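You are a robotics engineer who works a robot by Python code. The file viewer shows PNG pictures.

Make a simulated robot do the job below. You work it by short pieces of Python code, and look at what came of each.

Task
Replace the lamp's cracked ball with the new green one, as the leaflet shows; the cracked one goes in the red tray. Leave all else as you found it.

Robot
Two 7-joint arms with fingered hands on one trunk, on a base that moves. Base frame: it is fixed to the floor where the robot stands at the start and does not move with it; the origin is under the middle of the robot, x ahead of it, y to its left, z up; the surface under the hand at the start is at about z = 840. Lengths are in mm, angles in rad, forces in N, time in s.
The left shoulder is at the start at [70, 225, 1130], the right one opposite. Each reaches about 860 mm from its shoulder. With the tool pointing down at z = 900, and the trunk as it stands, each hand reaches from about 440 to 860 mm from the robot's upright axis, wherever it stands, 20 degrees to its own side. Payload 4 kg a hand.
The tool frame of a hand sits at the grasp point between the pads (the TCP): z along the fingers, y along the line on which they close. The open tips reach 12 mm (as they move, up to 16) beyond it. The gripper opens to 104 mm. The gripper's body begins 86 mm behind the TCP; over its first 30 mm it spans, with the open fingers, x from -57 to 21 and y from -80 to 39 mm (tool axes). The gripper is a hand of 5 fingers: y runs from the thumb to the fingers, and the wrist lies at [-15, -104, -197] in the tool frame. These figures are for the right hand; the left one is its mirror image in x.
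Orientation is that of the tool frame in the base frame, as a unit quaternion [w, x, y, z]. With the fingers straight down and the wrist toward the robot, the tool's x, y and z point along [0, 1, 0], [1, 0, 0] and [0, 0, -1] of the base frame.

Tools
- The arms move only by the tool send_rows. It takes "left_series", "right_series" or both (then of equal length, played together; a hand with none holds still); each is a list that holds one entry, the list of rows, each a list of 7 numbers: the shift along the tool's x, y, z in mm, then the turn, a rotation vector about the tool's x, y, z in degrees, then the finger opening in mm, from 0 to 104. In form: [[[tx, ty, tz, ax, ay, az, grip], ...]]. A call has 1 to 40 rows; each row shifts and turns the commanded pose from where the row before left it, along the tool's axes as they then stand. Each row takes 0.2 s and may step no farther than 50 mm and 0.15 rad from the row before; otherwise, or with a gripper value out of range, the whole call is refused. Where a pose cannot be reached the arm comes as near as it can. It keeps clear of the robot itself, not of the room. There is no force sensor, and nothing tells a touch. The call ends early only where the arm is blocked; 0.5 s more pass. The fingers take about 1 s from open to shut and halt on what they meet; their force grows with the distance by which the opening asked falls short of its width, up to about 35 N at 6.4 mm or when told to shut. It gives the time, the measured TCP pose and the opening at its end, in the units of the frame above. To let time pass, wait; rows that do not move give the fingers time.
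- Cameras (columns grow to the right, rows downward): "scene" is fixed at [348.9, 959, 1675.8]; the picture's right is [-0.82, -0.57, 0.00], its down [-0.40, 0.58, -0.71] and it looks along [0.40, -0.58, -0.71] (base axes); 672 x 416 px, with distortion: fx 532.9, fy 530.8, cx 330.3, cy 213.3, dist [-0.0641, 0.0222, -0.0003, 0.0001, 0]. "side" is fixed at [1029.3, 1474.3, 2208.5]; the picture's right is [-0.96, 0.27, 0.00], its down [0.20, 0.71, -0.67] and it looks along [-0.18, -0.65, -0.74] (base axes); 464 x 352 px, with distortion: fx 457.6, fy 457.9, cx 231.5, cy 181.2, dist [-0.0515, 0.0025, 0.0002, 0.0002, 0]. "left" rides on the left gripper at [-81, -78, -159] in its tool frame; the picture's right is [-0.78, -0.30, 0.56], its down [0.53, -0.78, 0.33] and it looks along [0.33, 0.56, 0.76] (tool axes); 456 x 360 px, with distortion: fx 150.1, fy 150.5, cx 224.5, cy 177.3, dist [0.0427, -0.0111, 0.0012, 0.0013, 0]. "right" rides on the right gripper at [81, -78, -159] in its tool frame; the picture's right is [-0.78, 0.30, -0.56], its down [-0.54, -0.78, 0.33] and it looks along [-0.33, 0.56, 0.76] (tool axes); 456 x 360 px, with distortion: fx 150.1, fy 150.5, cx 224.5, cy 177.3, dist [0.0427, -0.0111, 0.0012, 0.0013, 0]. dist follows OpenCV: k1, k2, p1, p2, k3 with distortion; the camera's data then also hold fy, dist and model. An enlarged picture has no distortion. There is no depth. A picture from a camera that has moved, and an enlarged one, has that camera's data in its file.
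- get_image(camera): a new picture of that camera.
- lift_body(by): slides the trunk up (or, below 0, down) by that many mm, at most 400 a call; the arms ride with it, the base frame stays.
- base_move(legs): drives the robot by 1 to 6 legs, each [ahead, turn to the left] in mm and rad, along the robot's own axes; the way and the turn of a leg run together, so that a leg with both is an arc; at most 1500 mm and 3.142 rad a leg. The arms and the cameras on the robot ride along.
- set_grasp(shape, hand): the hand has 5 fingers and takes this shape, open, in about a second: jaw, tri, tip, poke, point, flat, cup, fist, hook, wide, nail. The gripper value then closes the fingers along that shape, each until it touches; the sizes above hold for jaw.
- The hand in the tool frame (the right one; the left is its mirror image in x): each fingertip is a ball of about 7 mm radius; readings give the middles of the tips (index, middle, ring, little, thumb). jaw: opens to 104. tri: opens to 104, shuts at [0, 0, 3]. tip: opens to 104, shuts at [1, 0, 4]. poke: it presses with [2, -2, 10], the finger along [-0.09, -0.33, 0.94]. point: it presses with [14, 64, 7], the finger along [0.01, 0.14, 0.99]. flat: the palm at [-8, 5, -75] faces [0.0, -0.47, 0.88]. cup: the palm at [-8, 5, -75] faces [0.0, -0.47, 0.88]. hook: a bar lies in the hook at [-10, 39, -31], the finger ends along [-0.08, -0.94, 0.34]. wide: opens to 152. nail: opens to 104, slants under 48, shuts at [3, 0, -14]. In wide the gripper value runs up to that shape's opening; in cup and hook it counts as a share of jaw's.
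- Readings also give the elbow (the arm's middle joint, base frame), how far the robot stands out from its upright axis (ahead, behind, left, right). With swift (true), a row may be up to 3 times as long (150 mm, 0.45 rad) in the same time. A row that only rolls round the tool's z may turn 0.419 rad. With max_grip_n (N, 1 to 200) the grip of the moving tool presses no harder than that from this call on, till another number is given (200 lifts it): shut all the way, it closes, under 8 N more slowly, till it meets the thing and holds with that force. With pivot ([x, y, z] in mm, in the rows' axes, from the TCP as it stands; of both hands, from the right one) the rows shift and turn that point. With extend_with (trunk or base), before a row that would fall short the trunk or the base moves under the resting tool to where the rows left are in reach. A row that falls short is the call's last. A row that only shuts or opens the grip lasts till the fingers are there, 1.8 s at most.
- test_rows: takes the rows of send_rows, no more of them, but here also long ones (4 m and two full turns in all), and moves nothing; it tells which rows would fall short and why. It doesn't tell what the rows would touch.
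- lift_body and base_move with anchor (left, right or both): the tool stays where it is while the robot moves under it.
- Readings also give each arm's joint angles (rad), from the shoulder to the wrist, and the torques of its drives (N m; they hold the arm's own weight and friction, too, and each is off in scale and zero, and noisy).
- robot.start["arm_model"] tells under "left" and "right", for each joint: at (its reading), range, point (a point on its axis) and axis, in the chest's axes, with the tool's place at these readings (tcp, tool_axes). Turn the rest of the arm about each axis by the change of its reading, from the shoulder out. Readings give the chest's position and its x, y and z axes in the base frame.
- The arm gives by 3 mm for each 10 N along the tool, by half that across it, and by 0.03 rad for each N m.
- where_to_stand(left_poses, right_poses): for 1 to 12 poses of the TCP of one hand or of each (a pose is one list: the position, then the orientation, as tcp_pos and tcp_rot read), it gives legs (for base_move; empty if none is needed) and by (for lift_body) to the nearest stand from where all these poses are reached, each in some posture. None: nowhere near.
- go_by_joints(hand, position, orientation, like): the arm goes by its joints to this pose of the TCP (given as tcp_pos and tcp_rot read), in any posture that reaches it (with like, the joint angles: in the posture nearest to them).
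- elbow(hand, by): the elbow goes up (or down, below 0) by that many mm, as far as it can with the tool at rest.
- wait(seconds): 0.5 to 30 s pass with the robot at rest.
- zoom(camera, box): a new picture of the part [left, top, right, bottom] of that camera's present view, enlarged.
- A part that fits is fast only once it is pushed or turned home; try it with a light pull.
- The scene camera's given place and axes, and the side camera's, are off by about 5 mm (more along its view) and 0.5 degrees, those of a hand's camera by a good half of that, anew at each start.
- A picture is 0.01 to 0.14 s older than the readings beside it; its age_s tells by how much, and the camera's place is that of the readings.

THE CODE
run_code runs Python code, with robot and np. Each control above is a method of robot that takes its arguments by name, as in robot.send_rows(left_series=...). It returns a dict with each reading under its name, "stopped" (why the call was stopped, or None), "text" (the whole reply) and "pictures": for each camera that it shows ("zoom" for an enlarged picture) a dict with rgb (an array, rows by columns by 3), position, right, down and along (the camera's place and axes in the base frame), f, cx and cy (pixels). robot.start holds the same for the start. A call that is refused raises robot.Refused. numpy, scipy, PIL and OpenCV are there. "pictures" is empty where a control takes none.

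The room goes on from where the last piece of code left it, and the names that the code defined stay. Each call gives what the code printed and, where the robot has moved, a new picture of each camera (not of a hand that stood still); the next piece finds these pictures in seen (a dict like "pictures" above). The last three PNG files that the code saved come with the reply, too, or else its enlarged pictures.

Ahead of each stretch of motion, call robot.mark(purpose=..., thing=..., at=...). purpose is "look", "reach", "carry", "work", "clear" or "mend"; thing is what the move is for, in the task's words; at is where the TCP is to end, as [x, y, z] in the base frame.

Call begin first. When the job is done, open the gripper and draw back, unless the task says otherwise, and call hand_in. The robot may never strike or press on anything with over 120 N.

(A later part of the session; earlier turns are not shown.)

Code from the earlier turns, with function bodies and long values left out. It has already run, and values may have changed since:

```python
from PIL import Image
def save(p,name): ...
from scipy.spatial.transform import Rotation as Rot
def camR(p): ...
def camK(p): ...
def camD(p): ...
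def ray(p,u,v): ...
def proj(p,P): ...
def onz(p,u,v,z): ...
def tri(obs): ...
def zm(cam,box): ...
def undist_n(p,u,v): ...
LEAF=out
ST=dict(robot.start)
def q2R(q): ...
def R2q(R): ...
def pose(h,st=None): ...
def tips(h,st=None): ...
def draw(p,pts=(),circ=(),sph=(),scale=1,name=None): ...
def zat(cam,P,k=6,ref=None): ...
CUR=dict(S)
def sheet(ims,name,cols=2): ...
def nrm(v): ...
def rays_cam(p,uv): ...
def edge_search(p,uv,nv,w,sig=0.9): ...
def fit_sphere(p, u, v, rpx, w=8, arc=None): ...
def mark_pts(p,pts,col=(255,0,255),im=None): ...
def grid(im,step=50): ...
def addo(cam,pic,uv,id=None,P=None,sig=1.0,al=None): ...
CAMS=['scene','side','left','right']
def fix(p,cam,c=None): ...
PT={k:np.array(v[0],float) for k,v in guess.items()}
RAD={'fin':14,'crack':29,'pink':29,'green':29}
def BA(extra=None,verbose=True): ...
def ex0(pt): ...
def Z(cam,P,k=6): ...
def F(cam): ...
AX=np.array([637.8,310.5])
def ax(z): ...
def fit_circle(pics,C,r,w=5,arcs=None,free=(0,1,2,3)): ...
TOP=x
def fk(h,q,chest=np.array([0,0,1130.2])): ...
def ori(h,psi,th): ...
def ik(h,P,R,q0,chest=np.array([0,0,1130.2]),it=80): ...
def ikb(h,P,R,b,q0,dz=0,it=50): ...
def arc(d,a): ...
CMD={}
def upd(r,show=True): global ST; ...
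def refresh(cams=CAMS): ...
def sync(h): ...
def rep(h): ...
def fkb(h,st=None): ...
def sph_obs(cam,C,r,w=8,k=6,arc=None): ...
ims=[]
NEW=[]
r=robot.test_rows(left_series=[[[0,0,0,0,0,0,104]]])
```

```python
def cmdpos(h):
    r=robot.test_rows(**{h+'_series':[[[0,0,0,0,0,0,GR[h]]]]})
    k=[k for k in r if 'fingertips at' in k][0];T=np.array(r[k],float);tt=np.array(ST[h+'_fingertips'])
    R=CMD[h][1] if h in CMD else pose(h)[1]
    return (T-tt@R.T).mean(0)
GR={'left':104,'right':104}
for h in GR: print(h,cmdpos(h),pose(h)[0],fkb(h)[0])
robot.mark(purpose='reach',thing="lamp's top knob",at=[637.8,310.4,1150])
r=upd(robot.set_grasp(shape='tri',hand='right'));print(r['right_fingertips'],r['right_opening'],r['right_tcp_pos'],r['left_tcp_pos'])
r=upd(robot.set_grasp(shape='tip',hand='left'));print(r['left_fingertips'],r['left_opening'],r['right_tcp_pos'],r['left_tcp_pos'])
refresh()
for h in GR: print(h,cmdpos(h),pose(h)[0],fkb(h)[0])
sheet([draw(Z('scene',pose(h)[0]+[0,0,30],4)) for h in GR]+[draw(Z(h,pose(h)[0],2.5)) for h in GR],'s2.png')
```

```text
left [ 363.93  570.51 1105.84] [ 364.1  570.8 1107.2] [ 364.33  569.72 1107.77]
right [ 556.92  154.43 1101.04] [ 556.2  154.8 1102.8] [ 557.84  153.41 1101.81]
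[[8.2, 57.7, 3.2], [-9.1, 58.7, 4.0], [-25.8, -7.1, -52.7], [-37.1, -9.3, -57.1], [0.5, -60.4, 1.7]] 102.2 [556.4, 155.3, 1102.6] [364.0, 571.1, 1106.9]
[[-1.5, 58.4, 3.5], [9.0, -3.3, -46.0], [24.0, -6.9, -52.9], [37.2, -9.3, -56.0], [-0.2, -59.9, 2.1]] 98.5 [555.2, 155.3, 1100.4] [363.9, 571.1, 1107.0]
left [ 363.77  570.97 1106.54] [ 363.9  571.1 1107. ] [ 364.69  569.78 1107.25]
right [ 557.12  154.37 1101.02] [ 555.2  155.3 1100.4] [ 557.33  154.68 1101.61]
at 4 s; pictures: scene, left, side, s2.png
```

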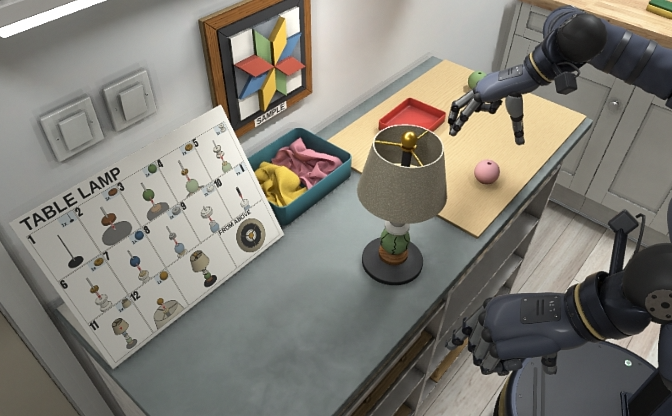

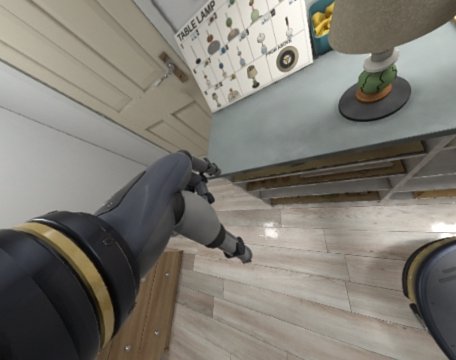

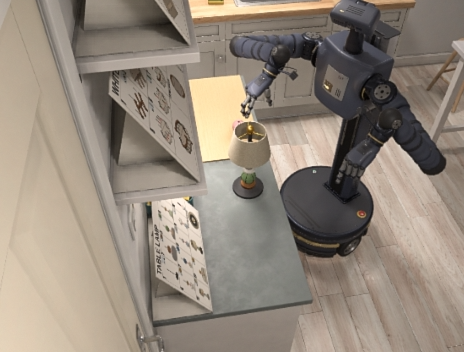

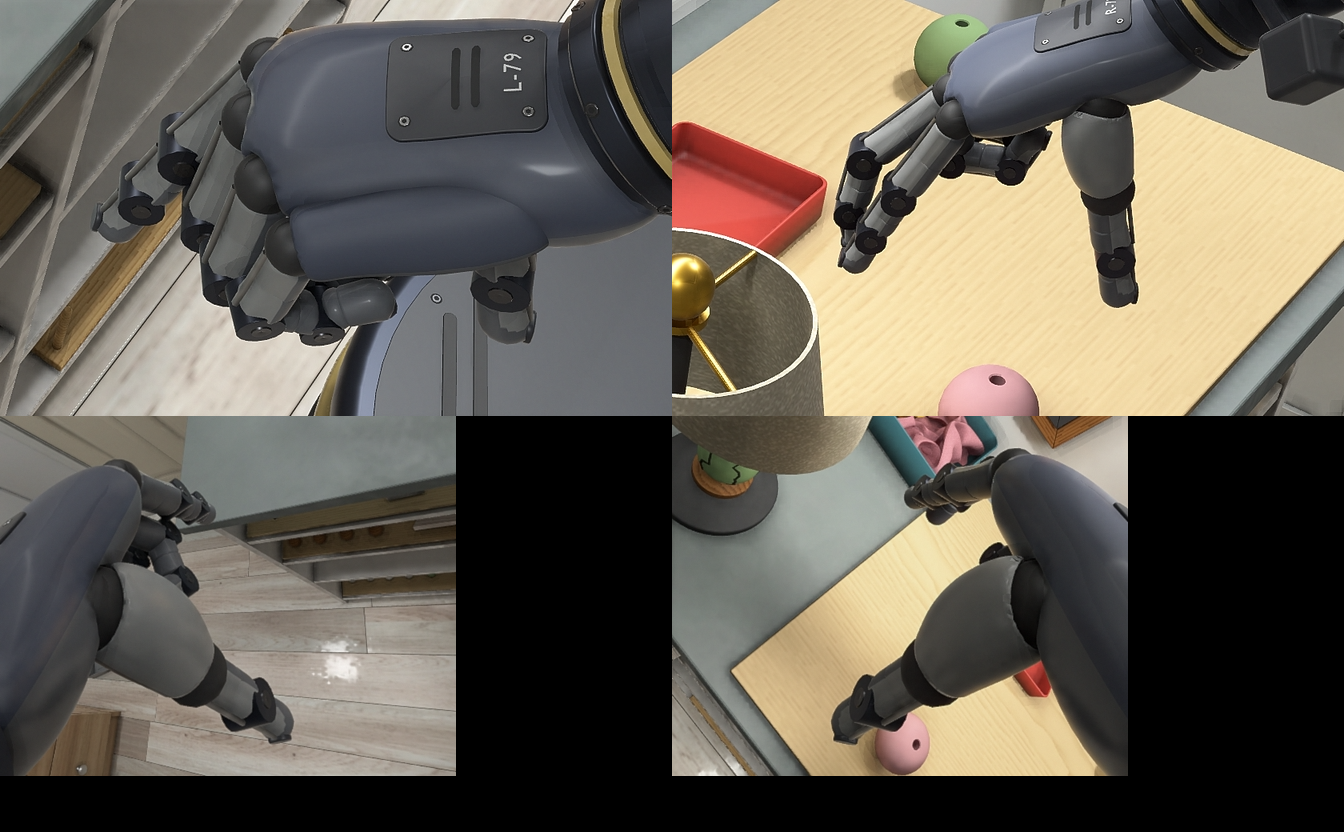

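```python
def plan(h,wps,acc=14.,start=None):
    # wps: list of dict(P,R=None,v=42,r=blend,g=None); returns list of (P,R,g)
    P0,Rs=start or CMD[h];Ps=[np.array(P0,float)];Rr=[Rs];vs=[];bl=[0];gs=[];g=GR[h]
    for w in wps:
        Ps.append(np.array(w['P'],float));Rr.append(w['R'] if w.get('R') is not None else Rr[-1]);vs.append(w.get('v',42));bl.append(w.get('r',0))
        g=w['g'] if w.get('g') is not None else g;gs.append(g)
    n=len(wps);L=[max(np.linalg.norm(Ps[i+1]-Ps[i]),330*Rot.from_matrix(Rr[i].T@Rr[i+1]).magnitude(),1e-6) for i in range(n)]
    def at(i,f): return Ps[i]+(Ps[i+1]-Ps[i])*f,Rr[i]@Rot.from_rotvec(Rot.from_matrix(Rr[i].T@Rr[i+1]).as_rotvec()*f).as_matrix()
    def mix(a,b,f): return a[0]+(b[0]-a[0])*f,a[1]@Rot.from_rotvec(Rot.from_matrix(a[1].T@b[1]).as_rotvec()*f).as_matrix()
    b=[0]+[min(bl[i],L[i-1]*(.5 if i>1 else .9),L[i]*(.5 if i<n-1 else .9)) for i in range(1,n)]+[0]
    D=[(Ps[0],Rr[0],vs[0],gs[0])]
    for i in range(n):
        f0,f1=b[i]/L[i],1-b[i+1]/L[i]
        for f in np.linspace(f0,f1,max(6,int(L[i]*(f1-f0)/2)+2))[1:]: D.append((*at(i,f),vs[i],gs[i]))
        if i<n-1:
            if b[i+1]>0:
                A,B,C=at(i,f1),at(i,1),at(i+1,b[i+1]/L[i+1])
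                for f in np.linspace(0,1,25)[1:]: D.append((*mix(mix(A,B,f),mix(B,C,f),f),vs[i]*(1-f)+vs[i+1]*f,gs[i] if f<.5 else gs[i+1]))
            elif nrm(Ps[i+1]-Ps[i]+1e-9)@nrm(Ps[i+2]-Ps[i+1]+1e-9)<.9: D[-1]=(D[-1][0],D[-1][1],min(D[-1][2],4),D[-1][3])
    ds=np.array([max(np.linalg.norm(D[k+1][0]-D[k][0]),330*Rot.from_matrix(D[k][1].T@D[k+1][1]).magnitude(),1e-7) for k in range(len(D)-1)])
    v=np.array([d[2] for d in D],float);v[0]=min(v[0],3);v[-1]=min(v[-1],3)
    for k in range(len(ds)): v[k+1]=min(v[k+1],np.sqrt(v[k]**2+2*acc*ds[k]))
    for k in range(len(ds))[::-1]: v[k]=min(v[k],np.sqrt(v[k+1]**2+2*acc*ds[k]))
    T=np.r_[0,np.cumsum(2*ds/(v[1:]+v[:-1]))];N=max(1,int(np.ceil(T[-1]-1e-6)));out=[]
    for t in np.linspace(0,T[-1],N+1)[1:]:
        k=min(np.searchsorted(T,t-1e-9)-1,len(ds)-1);k=max(k,0);f=min(1,(t-T[k])/(T[k+1]-T[k]))
        out.append((*mix(D[k][:2],D[k+1][:2],f),D[k+1][3]))
    return out
def torows(h,seq):
    P,R=CMD[h];rows=[]
    for p,r,g in seq:
        rows.append([float(x) for x in (*(R.T@(p-P)),*np.degrees(Rot.from_matrix(R.T@r).as_rotvec()),g)]);P,R=p,r
    return rows
LOG=[]
def run(seqs,n=None,test=True,show=True):
    N=max(len(s) for s in seqs.values());seqs={h:s+[s[-1]]*(N-len(s)) for h,s in seqs.items()}
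    for k in range(0,N,40):
        part={h:s[k:k+40] for h,s in seqs.items()};a={h+'_series':[torows(h,s)] for h,s in part.items()}
        if test:
            t=robot.test_rows(**a)
            if 'every row is in reach' not in t['text']: print(t['text']);raise Exception('not in reach')
        if n is not None:a['max_grip_n']=n
        r=upd(robot.send_rows(**a))
        for h,s in part.items(): CMD[h]=s[-1][:2];GR[h]=s[-1][2];LOG.append((h,CMD[h],pose(h),fkb(h)))
        if r.get('stopped'):
            for h in part: sync(h)
            raise Exception('stopped')
    if show:
        for h in seqs: rep(h)
    return r
def go(h,*wps,n=None,acc=14.,**k): return run({h:plan(h,list(wps),acc)},n=n,**k)
def W(P,R=None,v=42,r=0,g=None): return dict(P=P,R=R,v=v,r=r,g=g)
def grip(h,g,n=None,rows=1): 
    r=run({h:[(*CMD[h],g)]*rows},n=n,test=False);print(ST[h+'_fingertips']);return r
UP=np.array([0,0,1.])
HEAD=np.degrees(np.arctan2(0.3214,0.947))
CMD['right']=(np.array([557.0,154.4,1101.0]),ori('right',HEAD,0));CMD['left']=(np.array([363.85,570.75,1106.2]),ori('left',HEAD,0))
for h in GR: rep(h)
B=np.array([69.5,10.4,np.radians(HEAD)])
for psi in (0,10,20):
  for th in (0,10,20):
    q,e,m,_=ikb('right',ax(1200),ori('right',psi,th),B,ST['right_joint angles']);print(psi,th,round(e),round(m,2),q)
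Rf=ori('right',10,8)
s=plan('right',[W([565,170,1195],r=50,g=50),W(ax(1195),Rf,r=20),W(ax(1180),Rf)])
print(len(s));print(np.array([p for p,_,_ in s]));print(robot.test_rows(right_series=[torows('right',s)])['text'])
```

```text
left t=3.8 P[ 363.9  571.1 1107. ] open 98.5 err [0.05 0.35 0.8 ] rot [ 0.    0.   -0.03] q [ 0.86  1.28 -0.1   1.91  1.33 -1.77  0.36] chest z 1130.7
right t=3.8 P[ 555.2  155.3 1100.4] open 102.2 err [-1.8  0.9 -0.6] rot [-0.09  0.07  0.06] q [ 1.72  0.36 -1.2   1.84 -1.99  1.85 -1.8 ] chest z 1130.7
0 0 0 0.02 [ 2.11 -0.38 -1.63  0.4  -1.71  1.63 -2.09]
0 10 0 0.23 [ 2.12 -0.17 -1.62  0.77 -1.66  1.52 -1.83]
0 20 0 0.38 [ 2.09 -0.02 -1.58  1.01 -1.71  1.41 -1.64]
10 0 0 0.13 [ 2.11 -0.27 -1.62  0.59 -1.66  1.55 -2.16]
10 10 0 0.3 [ 2.1  -0.11 -1.58  0.84 -1.65  1.45 -1.97]
10 20 0 0.43 [ 2.05  0.03 -1.52  1.03 -1.69  1.34 -1.81]
20 0 0 0.21 [ 2.1  -0.19 -1.59  0.69 -1.64  1.48 -2.27]
20 10 0 0.34 [ 2.07 -0.06 -1.53  0.87 -1.63  1.39 -2.14]
20 20 0 0.46 [ 2.01  0.05 -1.46  1.02 -1.65  1.3  -2.02]
9
[[ 557.76  155.89 1109.97]
 [ 559.57  159.41 1131.2 ]
 [ 563.37  166.8  1164.16]
 [ 576.21  191.63 1190.84]
 [ 594.26  226.48 1195.  ]
 [ 612.54  261.74 1195.  ]
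 [ 628.23  292.03 1195.  ]
 [ 637.13  309.21 1188.89]
 [ 637.8   310.5  1180.  ]]
every row is in reach
right fingertips at the last pose, as now bent (base frame): [[693.0, 329.0, 1178.0], [697.0, 313.0, 1175.0], [636.0, 278.0, 1231.0], [637.0, 266.0, 1236.0], [578.0, 301.0, 1178.0]]
at 4 s; pictures: scene, side
```

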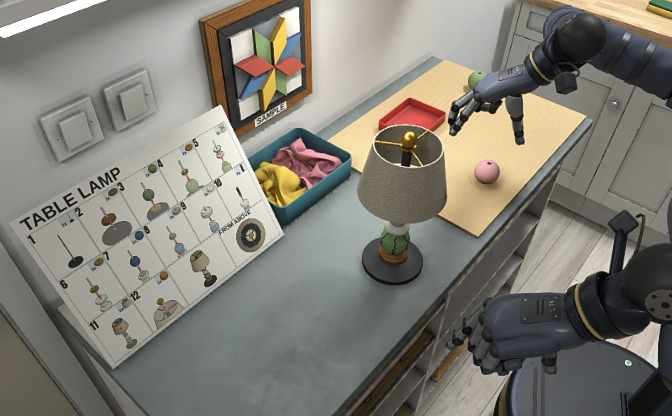

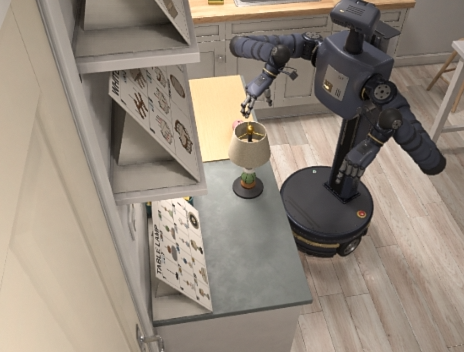

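```python
Rf=ori('right',15,15)
robot.mark(purpose='reach',thing="lamp's top knob",at=[637.8,310.4,1153])
go('right',W([565,170,1197],r=50,g=48),W(ax(1197),Rf,r=20),W(ax(1178),Rf))
print(ST['right_fingertips'],cmdpos('right'),fkb('right')[0])
refresh()
def tool_of(h,pic):
    # tool pose that belongs to a hand picture
    p=pic.get('raw',pic);Rt=camR(p).T@CT[h];return np.array(p['position'])-Rt@CP[h],Rt
CP={'left':np.array([-81,-78,-159.]),'right':np.array([81,-78,-159.])}
def orth(M): u,s,v=np.linalg.svd(M);return u@v
CT={'left':orth(np.array([[-0.7760,-0.2950,0.5570],[0.5340,-0.7774,0.3324],[0.3350,0.5555,0.7610]])),'right':orth(np.array([[-0.7760,0.2950,-0.5570],[-0.5340,-0.7774,0.3324],[-0.3350,0.5555,0.7610]]))}
print('tool by picture',tool_of('right',CUR['right'])[0])
f=sph_obs('right',PT['fin'],14,k=5);print(f['n'],f['X'],f['e'])
sheet([f['im'],draw(Z('scene',ax(1160),6),sph=[(t,7) for t in tips('right')[[0,1,4]]])],'s1.png')
```

```text
right t=6.1 P[ 640.2  310.3 1177.8] open 47.3 err [ 2.4 -0.2 -0.2] rot [0.01 0.03 0.34] q [ 1.91 -0.   -1.32  1.01 -1.89  1.46 -1.97] chest z 1130.4
[[9.1, 31.0, 3.4], [-9.0, 30.5, 4.0], [-23.7, -6.5, -54.6], [-35.4, -8.2, -62.2], [0.4, -31.8, 3.2]] [ 637.55  310.67 1177.72] [ 640.46  309.18 1179.36]
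tool by picture [ 639.95  310.03 1176.67]
111 [ 638.46  311.94 1146.25] [ 0.2   1.67 -0.04]
at 6 s; pictures: scene, right, side, s1.png
```

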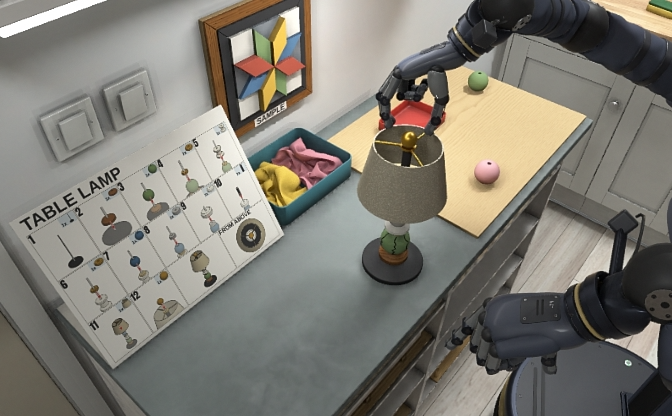

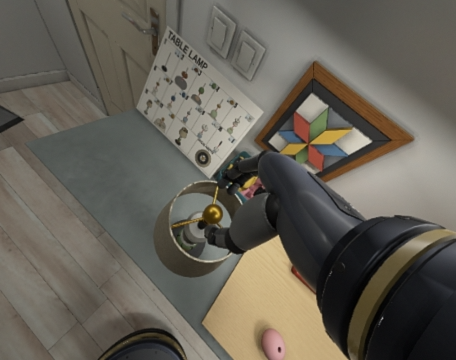

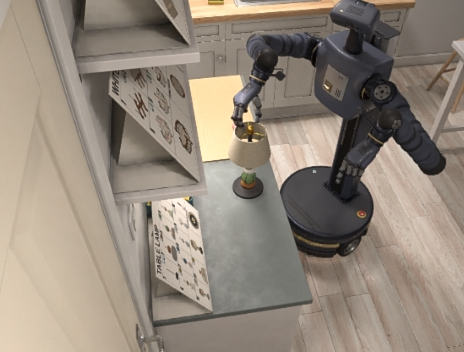

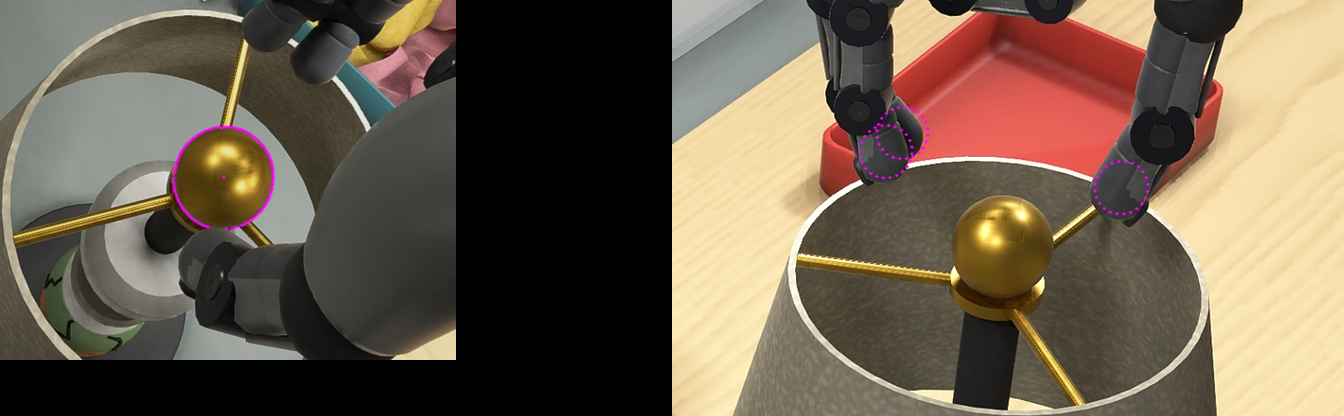

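```python
def est(h):
    a=[pose(h)[0],fkb(h)[0]]
    if np.linalg.norm(tool_of(h,CUR[h])[0]-a[0])<5:a.append(tool_of(h,CUR[h])[0])
    return np.mean(a,0)
def intool(h,X,pic=None):
    P,R=tool_of(h,pic or CUR[h]);return R.T@(np.array(X)-P)
c=intool('right',f['X']);print(c)
d=np.array([-1.8,1.4,1147.0-est('right')[2]])-Rf@[0.2,0.5,3.6];print(d)
go('right',W(CMD['right'][0]+d,v=15))
grip('right',0,n=15)
refresh()
f=sph_obs('right',PT['fin'],14,k=5);print(f['n'],f['X'],f['e'],intool('right',f['X']))
FIN_CMD=CMD['right']
Zbase0=Z('scene',ax(860),6)
sheet([f['im'],draw(Z('scene',ax(1150),6),sph=[(t,7) for t in tips('right')[[0,1,4]]])],'s1.png')
```

```text
[-5.72 -0.98 29.96]
[ -1.99   0.18 -27.52]
right t=7.2 P[ 635.8  311.7 1150.8] open 47.3 err [-0.01  1.02  0.32] rot [ 0.02 -0.12  0.23] q [ 1.87  0.03 -1.35  1.1  -1.91  1.44 -1.91] chest z 1128.8
right t=9.1 P[ 635.9  310.2 1151.1] open 19.2 err [ 0.09 -0.48  0.62] rot [ 0.1  -0.04  0.33] q [ 1.87  0.02 -1.35  1.1  -1.91  1.44 -1.91] chest z 1128.8
[[8.2, 16.2, 3.7], [-9.0, 17.2, 4.0], [-24.6, -8.2, -60.3], [-35.8, -7.5, -65.6], [0.2, -18.4, 2.4]]
88 [ 638.16  311.21 1147.77] [0.46 0.84 0.15] [-0.85  2.35  2.11]
at 9 s; pictures: scene, right, side, s1.png
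```

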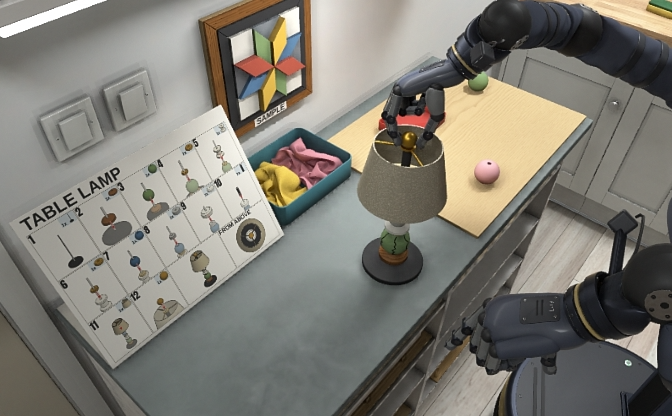

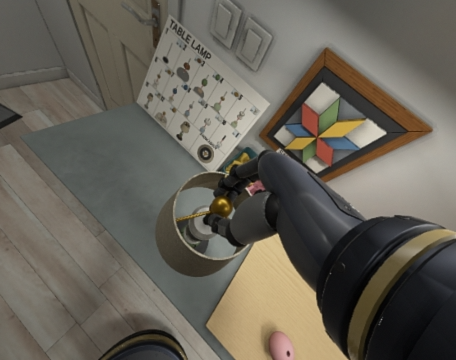

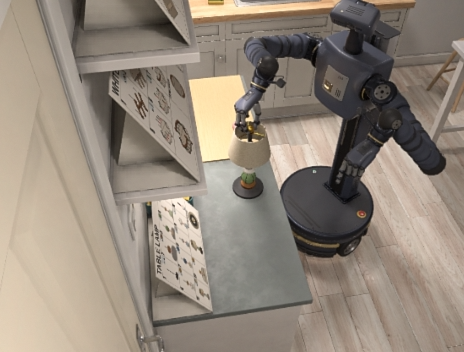

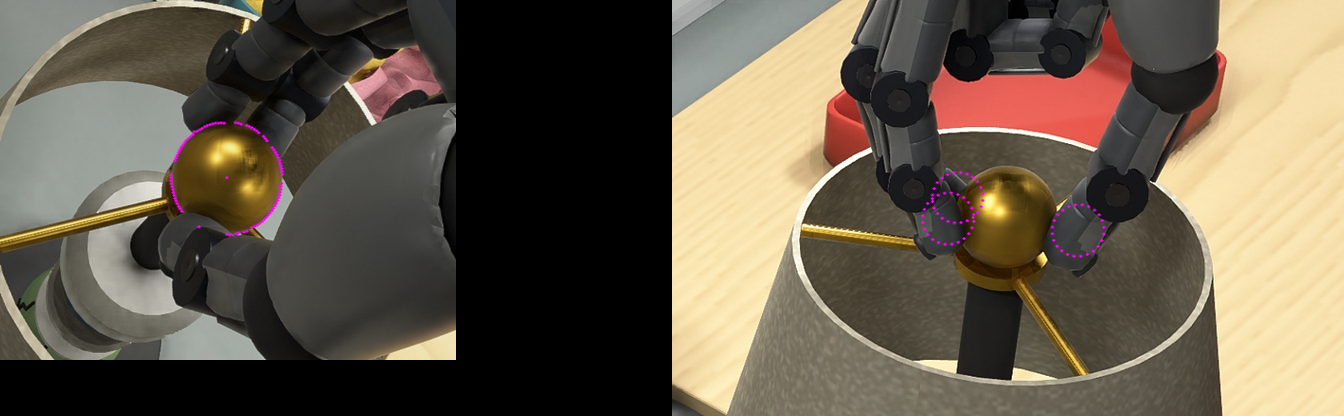

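```python
print(ST['right_joint torques'])
robot.mark(purpose='work',thing="lamp's top knob",at=list(CMD['right'][0]+[0,0,8]))
go('right',W(CMD['right'][0]+[0,0,8],v=2.5))
print(ST['right_joint torques'],ST['right_fingertips'])
refresh()
def multi_sph(C,r,cams,w=8,k=6,show=True):
    fs=[sph_obs(c,C,r,w=(w if c!='side' else w/2.5),k=k if c in('scene','side') else 5) for c in cams]
    A=np.zeros((3,3));b=np.zeros(3)
    for f in fs:
        L=np.linalg.norm(f['X']-f['o']);wl=1/({'scene':.25,'side':.4}.get(f['cam'],.9))**2;wd=1/(L*L/r/f['z']['f']*.5+1)**2
        M=wl*(np.eye(3)-np.outer(f['dw'],f['dw']))+wd*np.outer(f['dw'],f['dw']);A+=M;b+=M@f['X']
    X=np.linalg.solve(A,b)
    if show:
        for f in fs: print(' ',f['cam'],f['n'],f['X'],'res',((np.eye(3)-np.outer(f['dw'],f['dw']))@(f['X']-X)))
    return X,fs
X,fs=multi_sph(PT['fin']+[0,0,4],14,['scene','right'],w=12);print(X,intool('right',fs[1]['X']))
Xc,fc=multi_sph(PT['crack'],29,['scene','side','left'],w=12);print(Xc)
sheet([f['im'] for f in fs+fc[:1]],'s1.png')
```

```text
[21.54, 0.16, 7.44, -1.49, -0.44, -0.57, -0.18]
right t=10.4 P[ 637.2  312.4 1152.3] open 17.8 err [ 1.39  1.72 -6.18] rot [-0.18  0.16  0.43] q [ 1.88  0.02 -1.34  1.09 -1.91  1.44 -1.92] chest z 1128.4
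[29.07, 1.91, 11.91, -1.61, -1.45, -2.31, 0.16] [[8.3, 15.3, 4.0], [-9.0, 17.0, 5.7], [-24.6, -4.9, -65.1], [-36.6, -5.9, -70.2], [0.6, -18.8, 3.8]]
  scene 81 [ 637.99  311.88 1147.85] res [-0.02 -0.01 -0.  ]
  right 90 [ 638.1   312.75 1148.11] res [0.22 0.09 0.1 ]
[ 637.64  312.71 1148.52] [-1.66  1.79  4.31]
  scene 60 [638.38 310.06 902.69] res [ 0.02  0.04 -0.03]
  side 71 [635.39 303.43 895.41] res [-0.05 -0.01  0.03]
  left 99 [636.73 311.09 905.47] res [ 0.05 -0.46  0.25]
[637.95 310.93 903.79]
at 10 s; pictures: scene, side, s1.png
```

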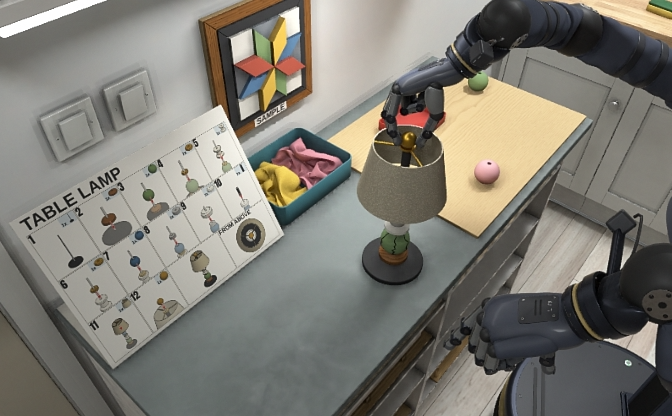

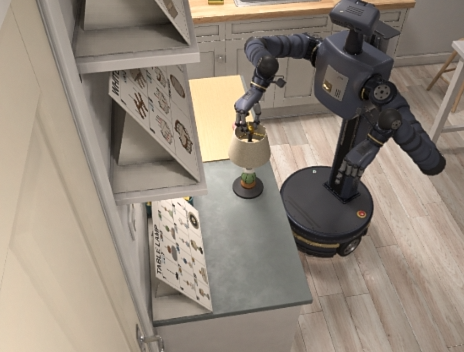

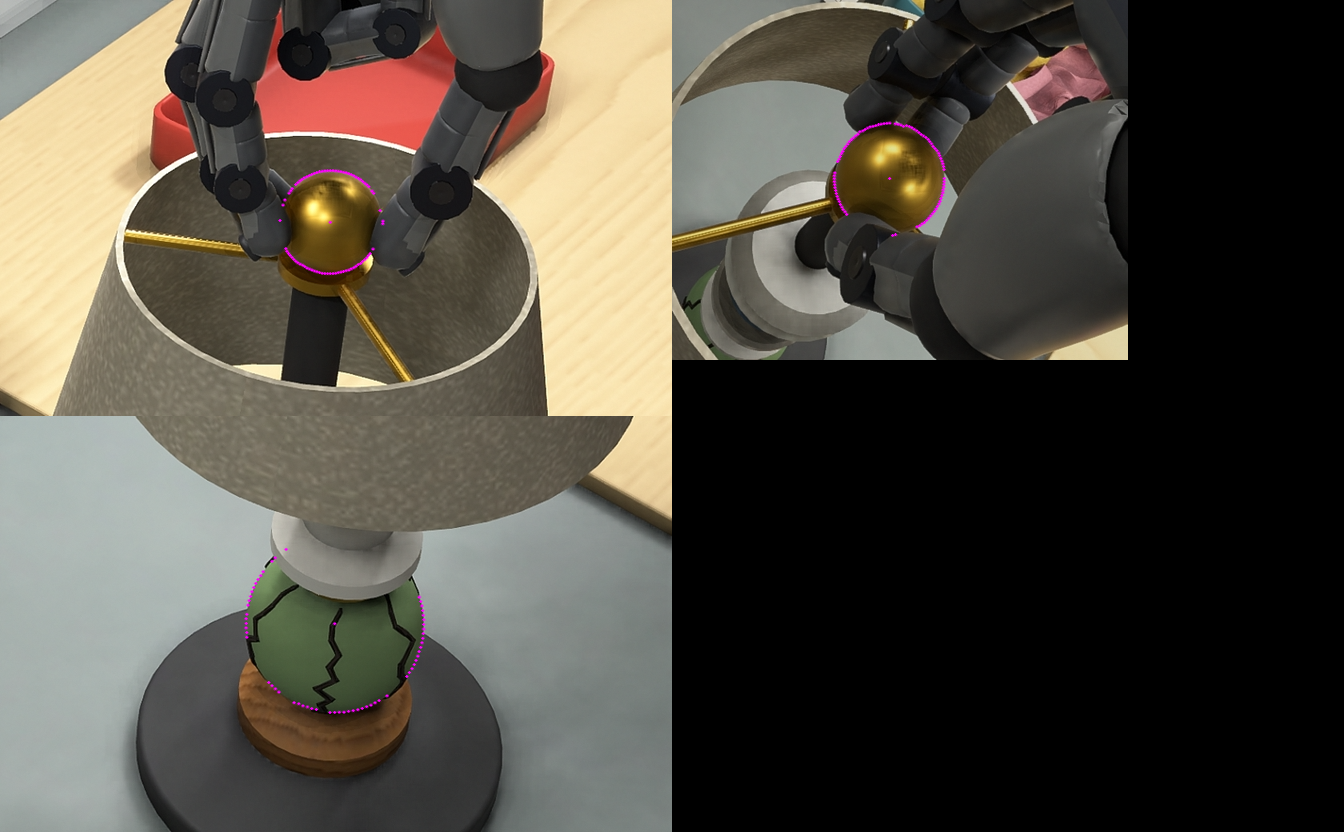

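```python
def jac(h):
    p,R,pts,axs=fk(h,ST[h+'_joint angles'],np.zeros(3));Rc=np.array(ST['chest axes']).T
    return (np.cross(axs,p-pts)/1000)@Rc.T
def force(h,t0):
    dt=np.array(ST[h+'_joint torques'])-t0;J=jac(h);Fv=np.linalg.lstsq(J,dt,rcond=None)[0];return Fv,dt-J@Fv
print(force('right',[21.54, 0.16, 7.44, -1.49, -0.44, -0.57, -0.18]))
Zbase1=Z('scene',ax(860),6)
print(Zbase0['cx'],Zbase1['cx'],Zbase0['cy'],Zbase1['cy'])
dif=np.abs(Zbase0['rgb'].astype(float)-Zbase1['rgb'])*4
x,e=fit_circle([Z('scene',ax(1125),5),Z('side',ax(1100),6),Z('right',ax(1130),2.5)],TOP[:3],TOP[3],w=8);print(x,e)
sheet([Zbase1['rgb'],np.clip(dif,0,255).astype(np.uint8)],'s1.png')
Image.fromarray(np.hstack([LEAF[760:1160,1050:1350],LEAF[1200:1600,560:940],LEAF[250:650,1520:1820]])).resize((1960,800),Image.LANCZOS).save('s2.png')
```

```text
(array([ 0.27,  0.14, 13.66]), array([-0.15,  0.33,  0.09,  0.46, -0.02, -0.37,  0.09]))
-39.4 -39.4 -35.5 -35.5
[ 637.84  312.59 1136.66   56.19] 0.37932536282461476
at 10 s; pictures: s1.png, s2.png
```

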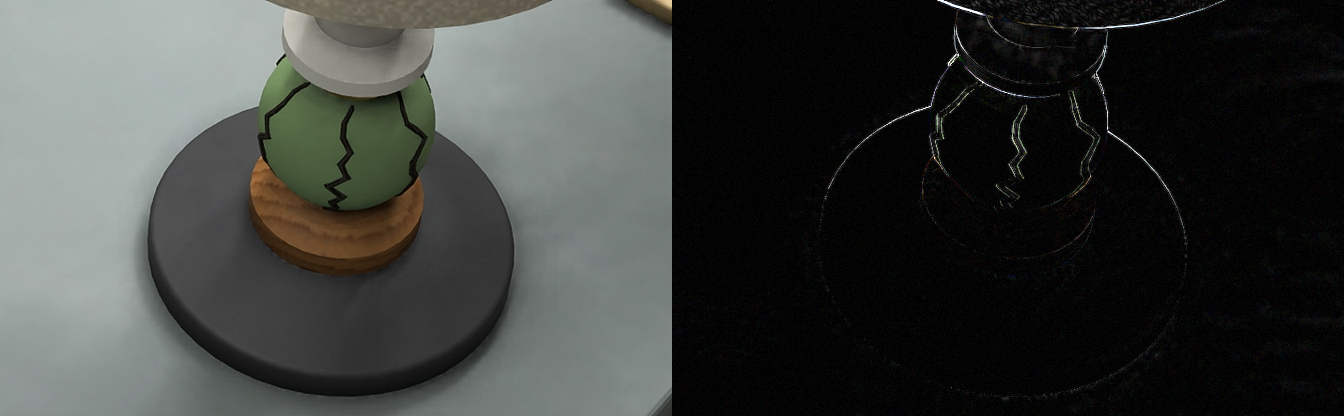

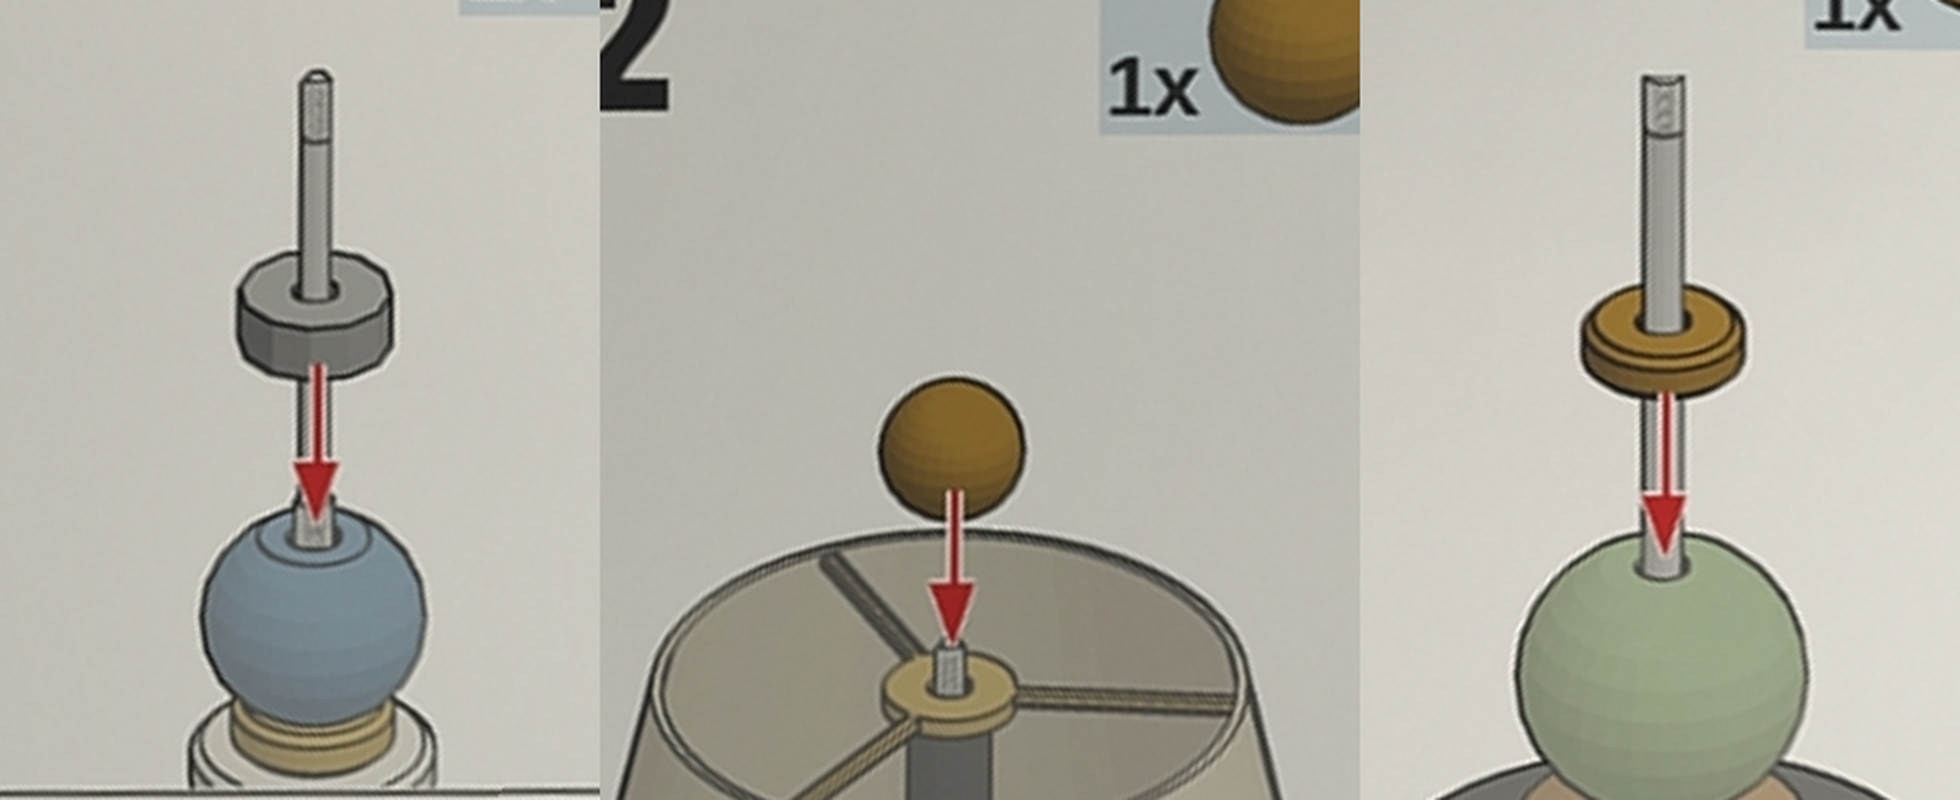

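```python
def Ldir(h,psi): 
    a=np.radians(psi);return np.array([-np.sin(a),np.cos(a),0])*(1 if h=='left' else -1)
for psi in (25,35,45,55):
    q,e,m,pts=ikb('left',PT['crack'],ori('left',psi,60),B,ST['left_joint angles']);print(psi,round(e),round(m,2),q,pts[3].round())
RL=ori('left',42,60);LL=Ldir('left',42)
gl=ax(906)-RL@[0,0,3.5]
sl=plan('left',[W(gl+LL*150+UP*55,RL,r=70,g=84),W(gl+LL*40+UP*8,RL,v=30)])
sr=plan('right',[W(CMD['right'][0]-[0,0,6],v=3)])
print(len(sl),np.array([p for p,_,_ in sl]).round())
robot.mark(purpose='reach',thing='cracked ball (to steady the lamp)',at=list(gl))
run({'left':sl,'right':sr})
refresh()
Xc,fc=multi_sph(PT['crack'],29,['left'],w=12);print(Xc,intool('left',Xc),est('left')-CMD['left'][0],ST['left_fingertips'])
print(force('right',[21.54, 0.16, 7.44, -1.49, -0.44, -0.57, -0.18]))
sheet([fc[0]['im'],draw(Z('left',ax(950),2))],'s1.png')
```

```text
25 0 0.87 [ 0.54  0.48 -0.38  1.64  1.07 -0.87  0.82] [237. 372. 886.]
35 0 0.75 [ 0.48  0.47 -0.39  1.76  0.75 -0.85  1.13] [223. 366. 874.]
45 0 0.66 [ 0.43  0.41 -0.39  1.85  0.43 -0.91  1.38] [213. 348. 859.]
55 0 0.6 [ 0.39  0.33 -0.41  1.91  0.14 -1.    1.59] [207. 323. 846.]
15 [[ 368.  567. 1103.]
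 [ 379.  558. 1094.]
 [ 395.  544. 1080.]
 [ 414.  528. 1064.]
 [ 433.  512. 1049.]
 [ 451.  496. 1033.]
 [ 470.  480. 1017.]
 [ 489.  464. 1002.]
 [ 508.  447.  986.]
 [ 531.  426.  968.]
 [ 552.  405.  953.]
 [ 572.  384.  940.]
 [ 590.  364.  928.]
 [ 603.  349.  919.]
 [ 609.  342.  916.]]
left t=13.9 P[609.5 343.3 916.3] open 82.6 err [0.49 0.82 0.55] rot [-0.14 -0.03 -0.2 ] q [ 0.38  0.48 -0.27  1.9   0.64 -0.93  1.23] chest z 1129.0
right t=13.9 P[ 636.7  310.6 1150.9] open 17.4 err [ 0.89 -0.08 -1.58] rot [ 0.08 -0.03  0.24] q [ 1.87  0.02 -1.35  1.09 -1.91  1.44 -1.91] chest z 1129.0
  left 64 [638.21 310.07 903.61] res [-0. -0. -0.]
[638.21 310.07 903.61] [-11.24  -0.86  44.03] [0.84 0.96 0.22] [[0.5, 48.9, 3.7], [8.9, -4.2, -47.1], [25.1, -6.5, -55.0], [36.1, -7.9, -61.3], [-0.2, -50.3, 2.4]]
(array([-0.41,  1.38, -0.26]), array([-0.32,  0.4 ,  0.38,  0.43,  0.02, -0.37,  0.11]))
at 14 s; pictures: scene, left, side, s1.png
```

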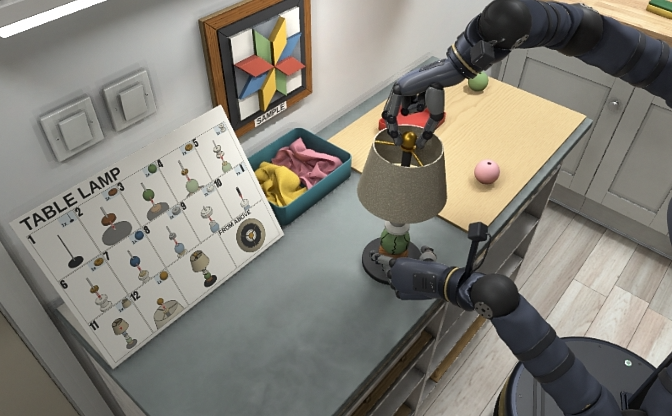

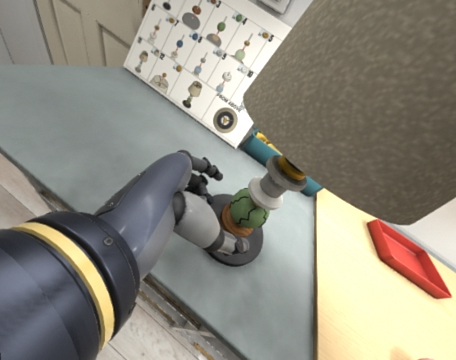

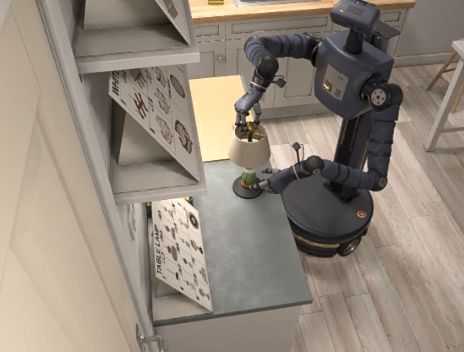

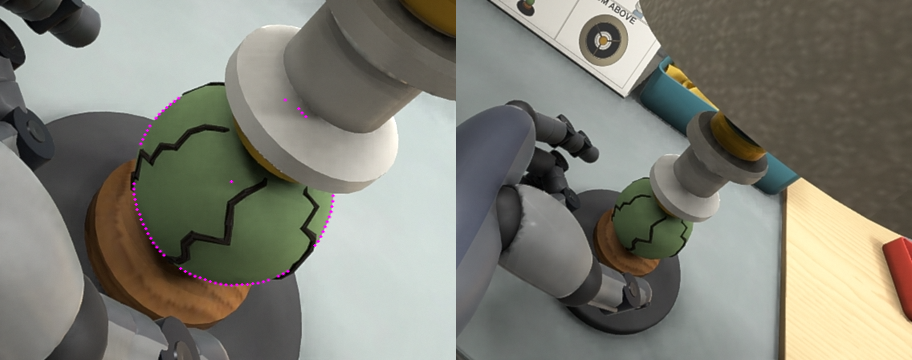

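```python
Zspool=[Z('left',ax(965),4)]
gl=ax(906.5)-RL@[0,-0.6,3.2]-np.array([.6,.9,.3])
go('left',W(gl,RL,v=18))
grip('left',0,n=30)
tl0=np.array(ST['left_joint torques'])
robot.mark(purpose='work',thing='cracked ball (to steady the lamp)',at=list(gl-[0,0,6]))
go('left',W(gl-[0,0,6],v=3))
print(force('left',tl0),ST['left_fingertips'])
refresh()
X,fs=multi_sph(PT['fin'],14,['scene','right'],w=12);print(X,intool('right',fs[1]['X']))
sheet([draw(Z('left',ax(915),3.5)),draw(Z('scene',ax(900),5))],'s1.png')
```

```text
left t=15.1 P[637.7 313.  908. ] open 82.6 err [1.91 0.94 0.2 ] rot [-0.11  0.08  0.12] q [ 0.43  0.38 -0.33  1.83  0.53 -0.93  1.26] chest z 1129.0
left t=16.6 P[638.4 312.2 908.8] open 50.3 err [2.61 0.14 1.  ] rot [-0.08  0.   -0.01] q [ 0.43  0.38 -0.33  1.84  0.53 -0.93  1.26] chest z 1129.0
[[0.5, 31.4, 4.4], [9.1, -4.3, -50.5], [24.5, -6.8, -56.4], [37.4, -8.6, -64.1], [0.2, -35.6, 2.9]]
left t=17.3 P[636.7 312.5 907. ] open 44.5 err [0.91 0.44 5.2 ] rot [-0.34 -0.44  0.09] q [ 0.42  0.38 -0.33  1.83  0.53 -0.91  1.25] chest z 1131.2
(array([-1.59,  0.9 , -6.76]), array([-0.19, -0.02,  0.15, -0.08,  0.32,  0.43,  0.05])) [[-1.7, 31.7, 3.8], [7.9, -3.4, -57.2], [25.0, -6.6, -63.2], [37.0, -6.6, -68.5], [-2.0, -33.7, 3.2]]
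  scene 73 [ 637.45  311.33 1148.11] res [-0.   -0.02  0.02]
  right 89 [ 638.41  311.24 1145.98] res [-0.04  0.23 -0.04]
[ 637.52  311.2  1147.97] [-1.68  2.27  3.54]
at 17 s; pictures: scene, left, side, s1.png
```

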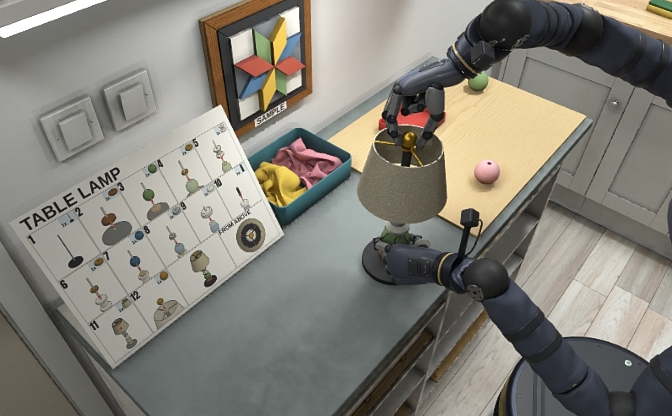

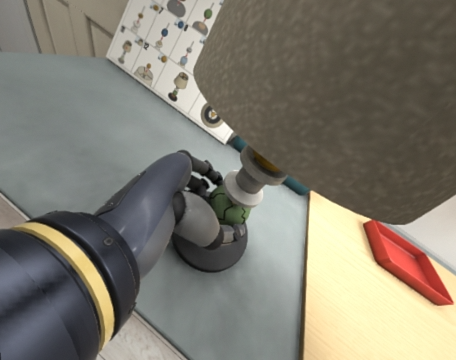

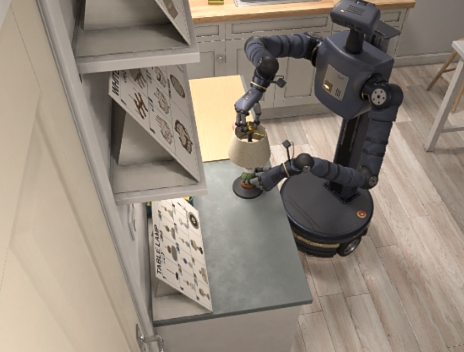

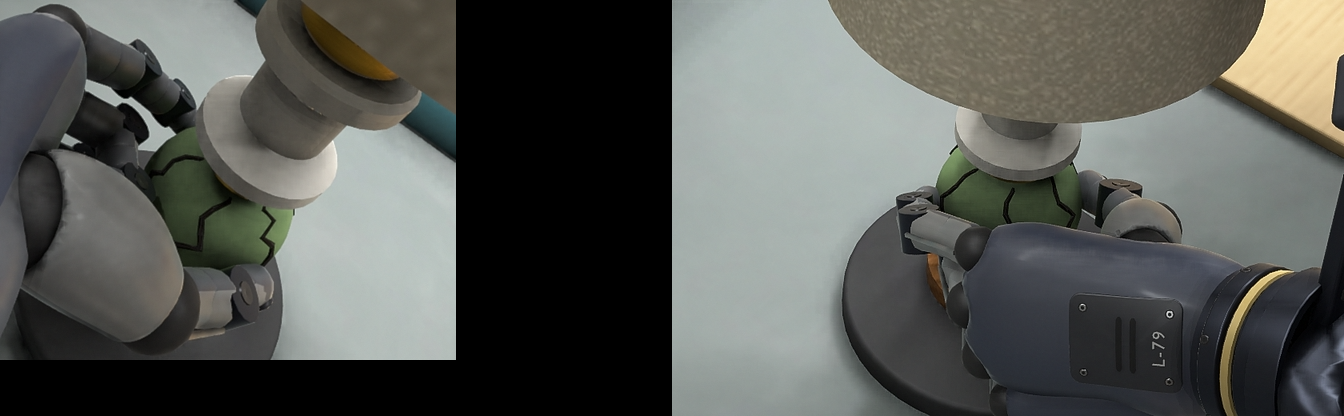

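```python
tr0=np.array([21.54, 0.16, 7.44, -1.49, -0.44, -0.57, -0.18])
robot.mark(purpose='work',thing="lamp's top knob",at=list(CMD['right'][0]+[0,0,11]))
run({'left':plan('left',[W(CMD['left'][0]-[0,0,7],v=3)]),'right':plan('right',[W(CMD['right'][0]+[-.5,-1,11],v=2)])},n=30)
print(force('left',tl0),force('right',tr0),ST['right_fingertips'])
refresh()
X,fs=multi_sph(np.r_[AX,est('right')[2]-4],14,['scene','right'],w=12);print(X,intool('right',fs[1]['X']))
sheet([f['im'] for f in fs],'s1.png')
```

```text
left t=19.0 P[636.1 312.6 904.8] open 44.7 err [ 0.31  0.54 10.  ] rot [-0.41 -0.86 -0.1 ] q [ 0.41  0.38 -0.33  1.83  0.53 -0.89  1.25] chest z 1132.0
right t=19.0 P[ 636.2  310.9 1152.6] open 14.8 err [  0.89   1.22 -10.88] rot [-0.53  0.3   0.3 ] q [ 1.88  0.01 -1.35  1.07 -1.9   1.45 -1.93] chest z 1132.0
(array([  2.8 ,   2.72, -12.75]), array([-0.01,  0.08,  0.02, -0.1 ,  0.37,  0.18,  0.07])) (array([-1.92,  0.49, 19.63]), array([ 0.04,  0.13, -0.15,  0.3 , -0.08, -0.2 ,  0.02])) [[8.5, 13.6, 4.1], [-4.8, 18.1, 5.3], [-25.0, -3.4, -64.6], [-36.6, -5.9, -70.2], [-0.2, -17.1, 1.9]]
  scene 78 [ 638.42  310.05 1147.85] res [-0.05 -0.02 -0.  ]
  right 74 [ 639.53  310.77 1146.93] res [0.56 0.25 0.23]
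[ 638.19  310.69 1148.36] [-2.36  2.43  5.24]
at 19 s; pictures: scene, side, s1.png
```

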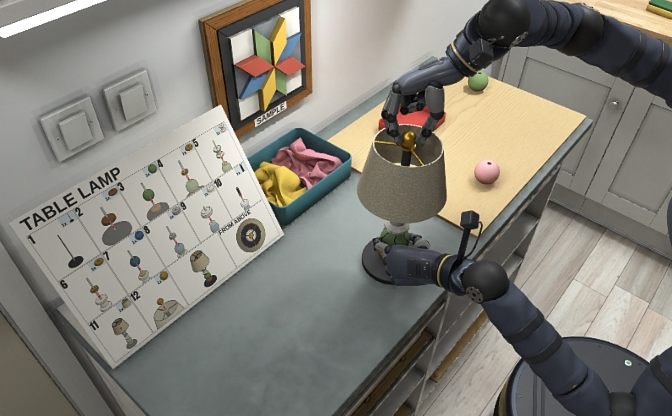

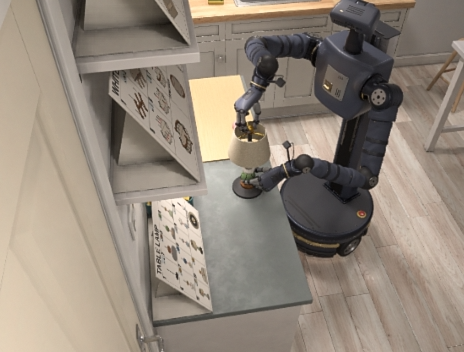

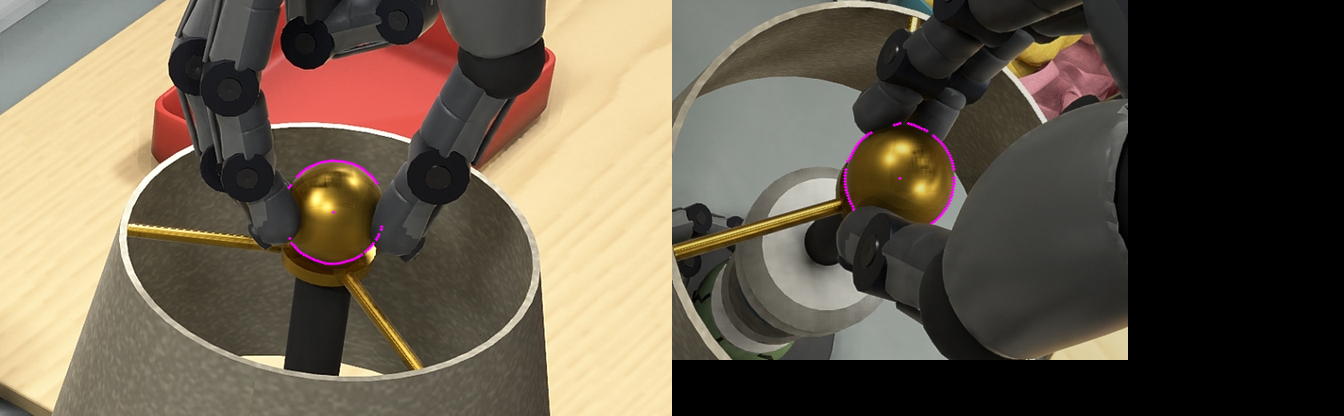

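```python
def turn_seq(h,C,deg,step=5,dz=0,start=None):
    P,R=start or CMD[h];n=int(np.ceil(abs(deg)/step));out=[]
    for k in range(1,n+1):
        Q=Rot.from_euler('z',deg*k/n,degrees=True).as_matrix();out.append((C+Q@(P-C)+UP*dz*k/n,Q@R,GR[h]))
    return out
def wrench(h,t0):
    p,R,pts,axs=fk(h,ST[h+'_joint angles'],np.zeros(3));Rc=np.array(ST['chest axes']).T
    J=np.c_[jac(h),axs@Rc.T];return np.linalg.lstsq(J,np.array(ST[h+'_joint torques'])-t0,rcond=None)[0]
Zs0=Z('scene',ax(1140),6);Zr0=Z('right',ax(1145),5);Zl0=Z('left',ax(880),4)
s=plan('right',[W(CMD['right'][0]-[0,0,6],v=3)])
s+=turn_seq('right',ax(1147),30,step=4,start=s[-1][:2])
robot.mark(purpose='work',thing="lamp's top knob",at=list(s[-1][0]))
run({'right':s})
print(ST['right_joint torques'],wrench('right',tr0),force('left',tl0),ST['right_fingertips'])
refresh()
X,fs=multi_sph(np.r_[AX,est('right')[2]-4],14,['scene','right'],w=12);print(X,intool('right',fs[1]['X']))
sheet([Zs0['rgb'],Z('scene',ax(1140),6)['rgb'],Zl0['rgb'],Z('left',ax(880),4)['rgb']],'s1.png')
```

```text
right t=21.6 P[ 635.9  311.  1153.8] open 14.8 err [-0.15  2.45 -3.68] rot [-0.27  0.06 -0.4 ] q [ 1.8   0.05 -1.22  0.98 -1.69  1.32 -2.56] chest z 1130.0
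[27.33, 1.5, 10.57, 0.14, -0.01, -1.93, 0.03] [-8.76 -9.32  5.29  2.25 -1.75 -0.8 ] (array([ -0.99,   3.46, -12.11]), array([ 0.05,  0.16, -0.08, -0.1 ,  0.36,  0.17,  0.02])) [[8.5, 13.6, 4.1], [-3.8, 18.8, 5.6], [-25.0, -3.4, -64.6], [-36.6, -5.9, -70.2], [-1.9, -17.4, 1.5]]
  scene 77 [ 638.51  310.49 1148.79] res [ 0.02 -0.01  0.02]
  right 67 [ 639.1   310.36 1146.76] res [-0.29  0.09 -0.12]
[ 638.69  310.05 1148.4 ] [-3.21  2.89  4.91]
at 22 s; pictures: scene, right, side, s1.png
```

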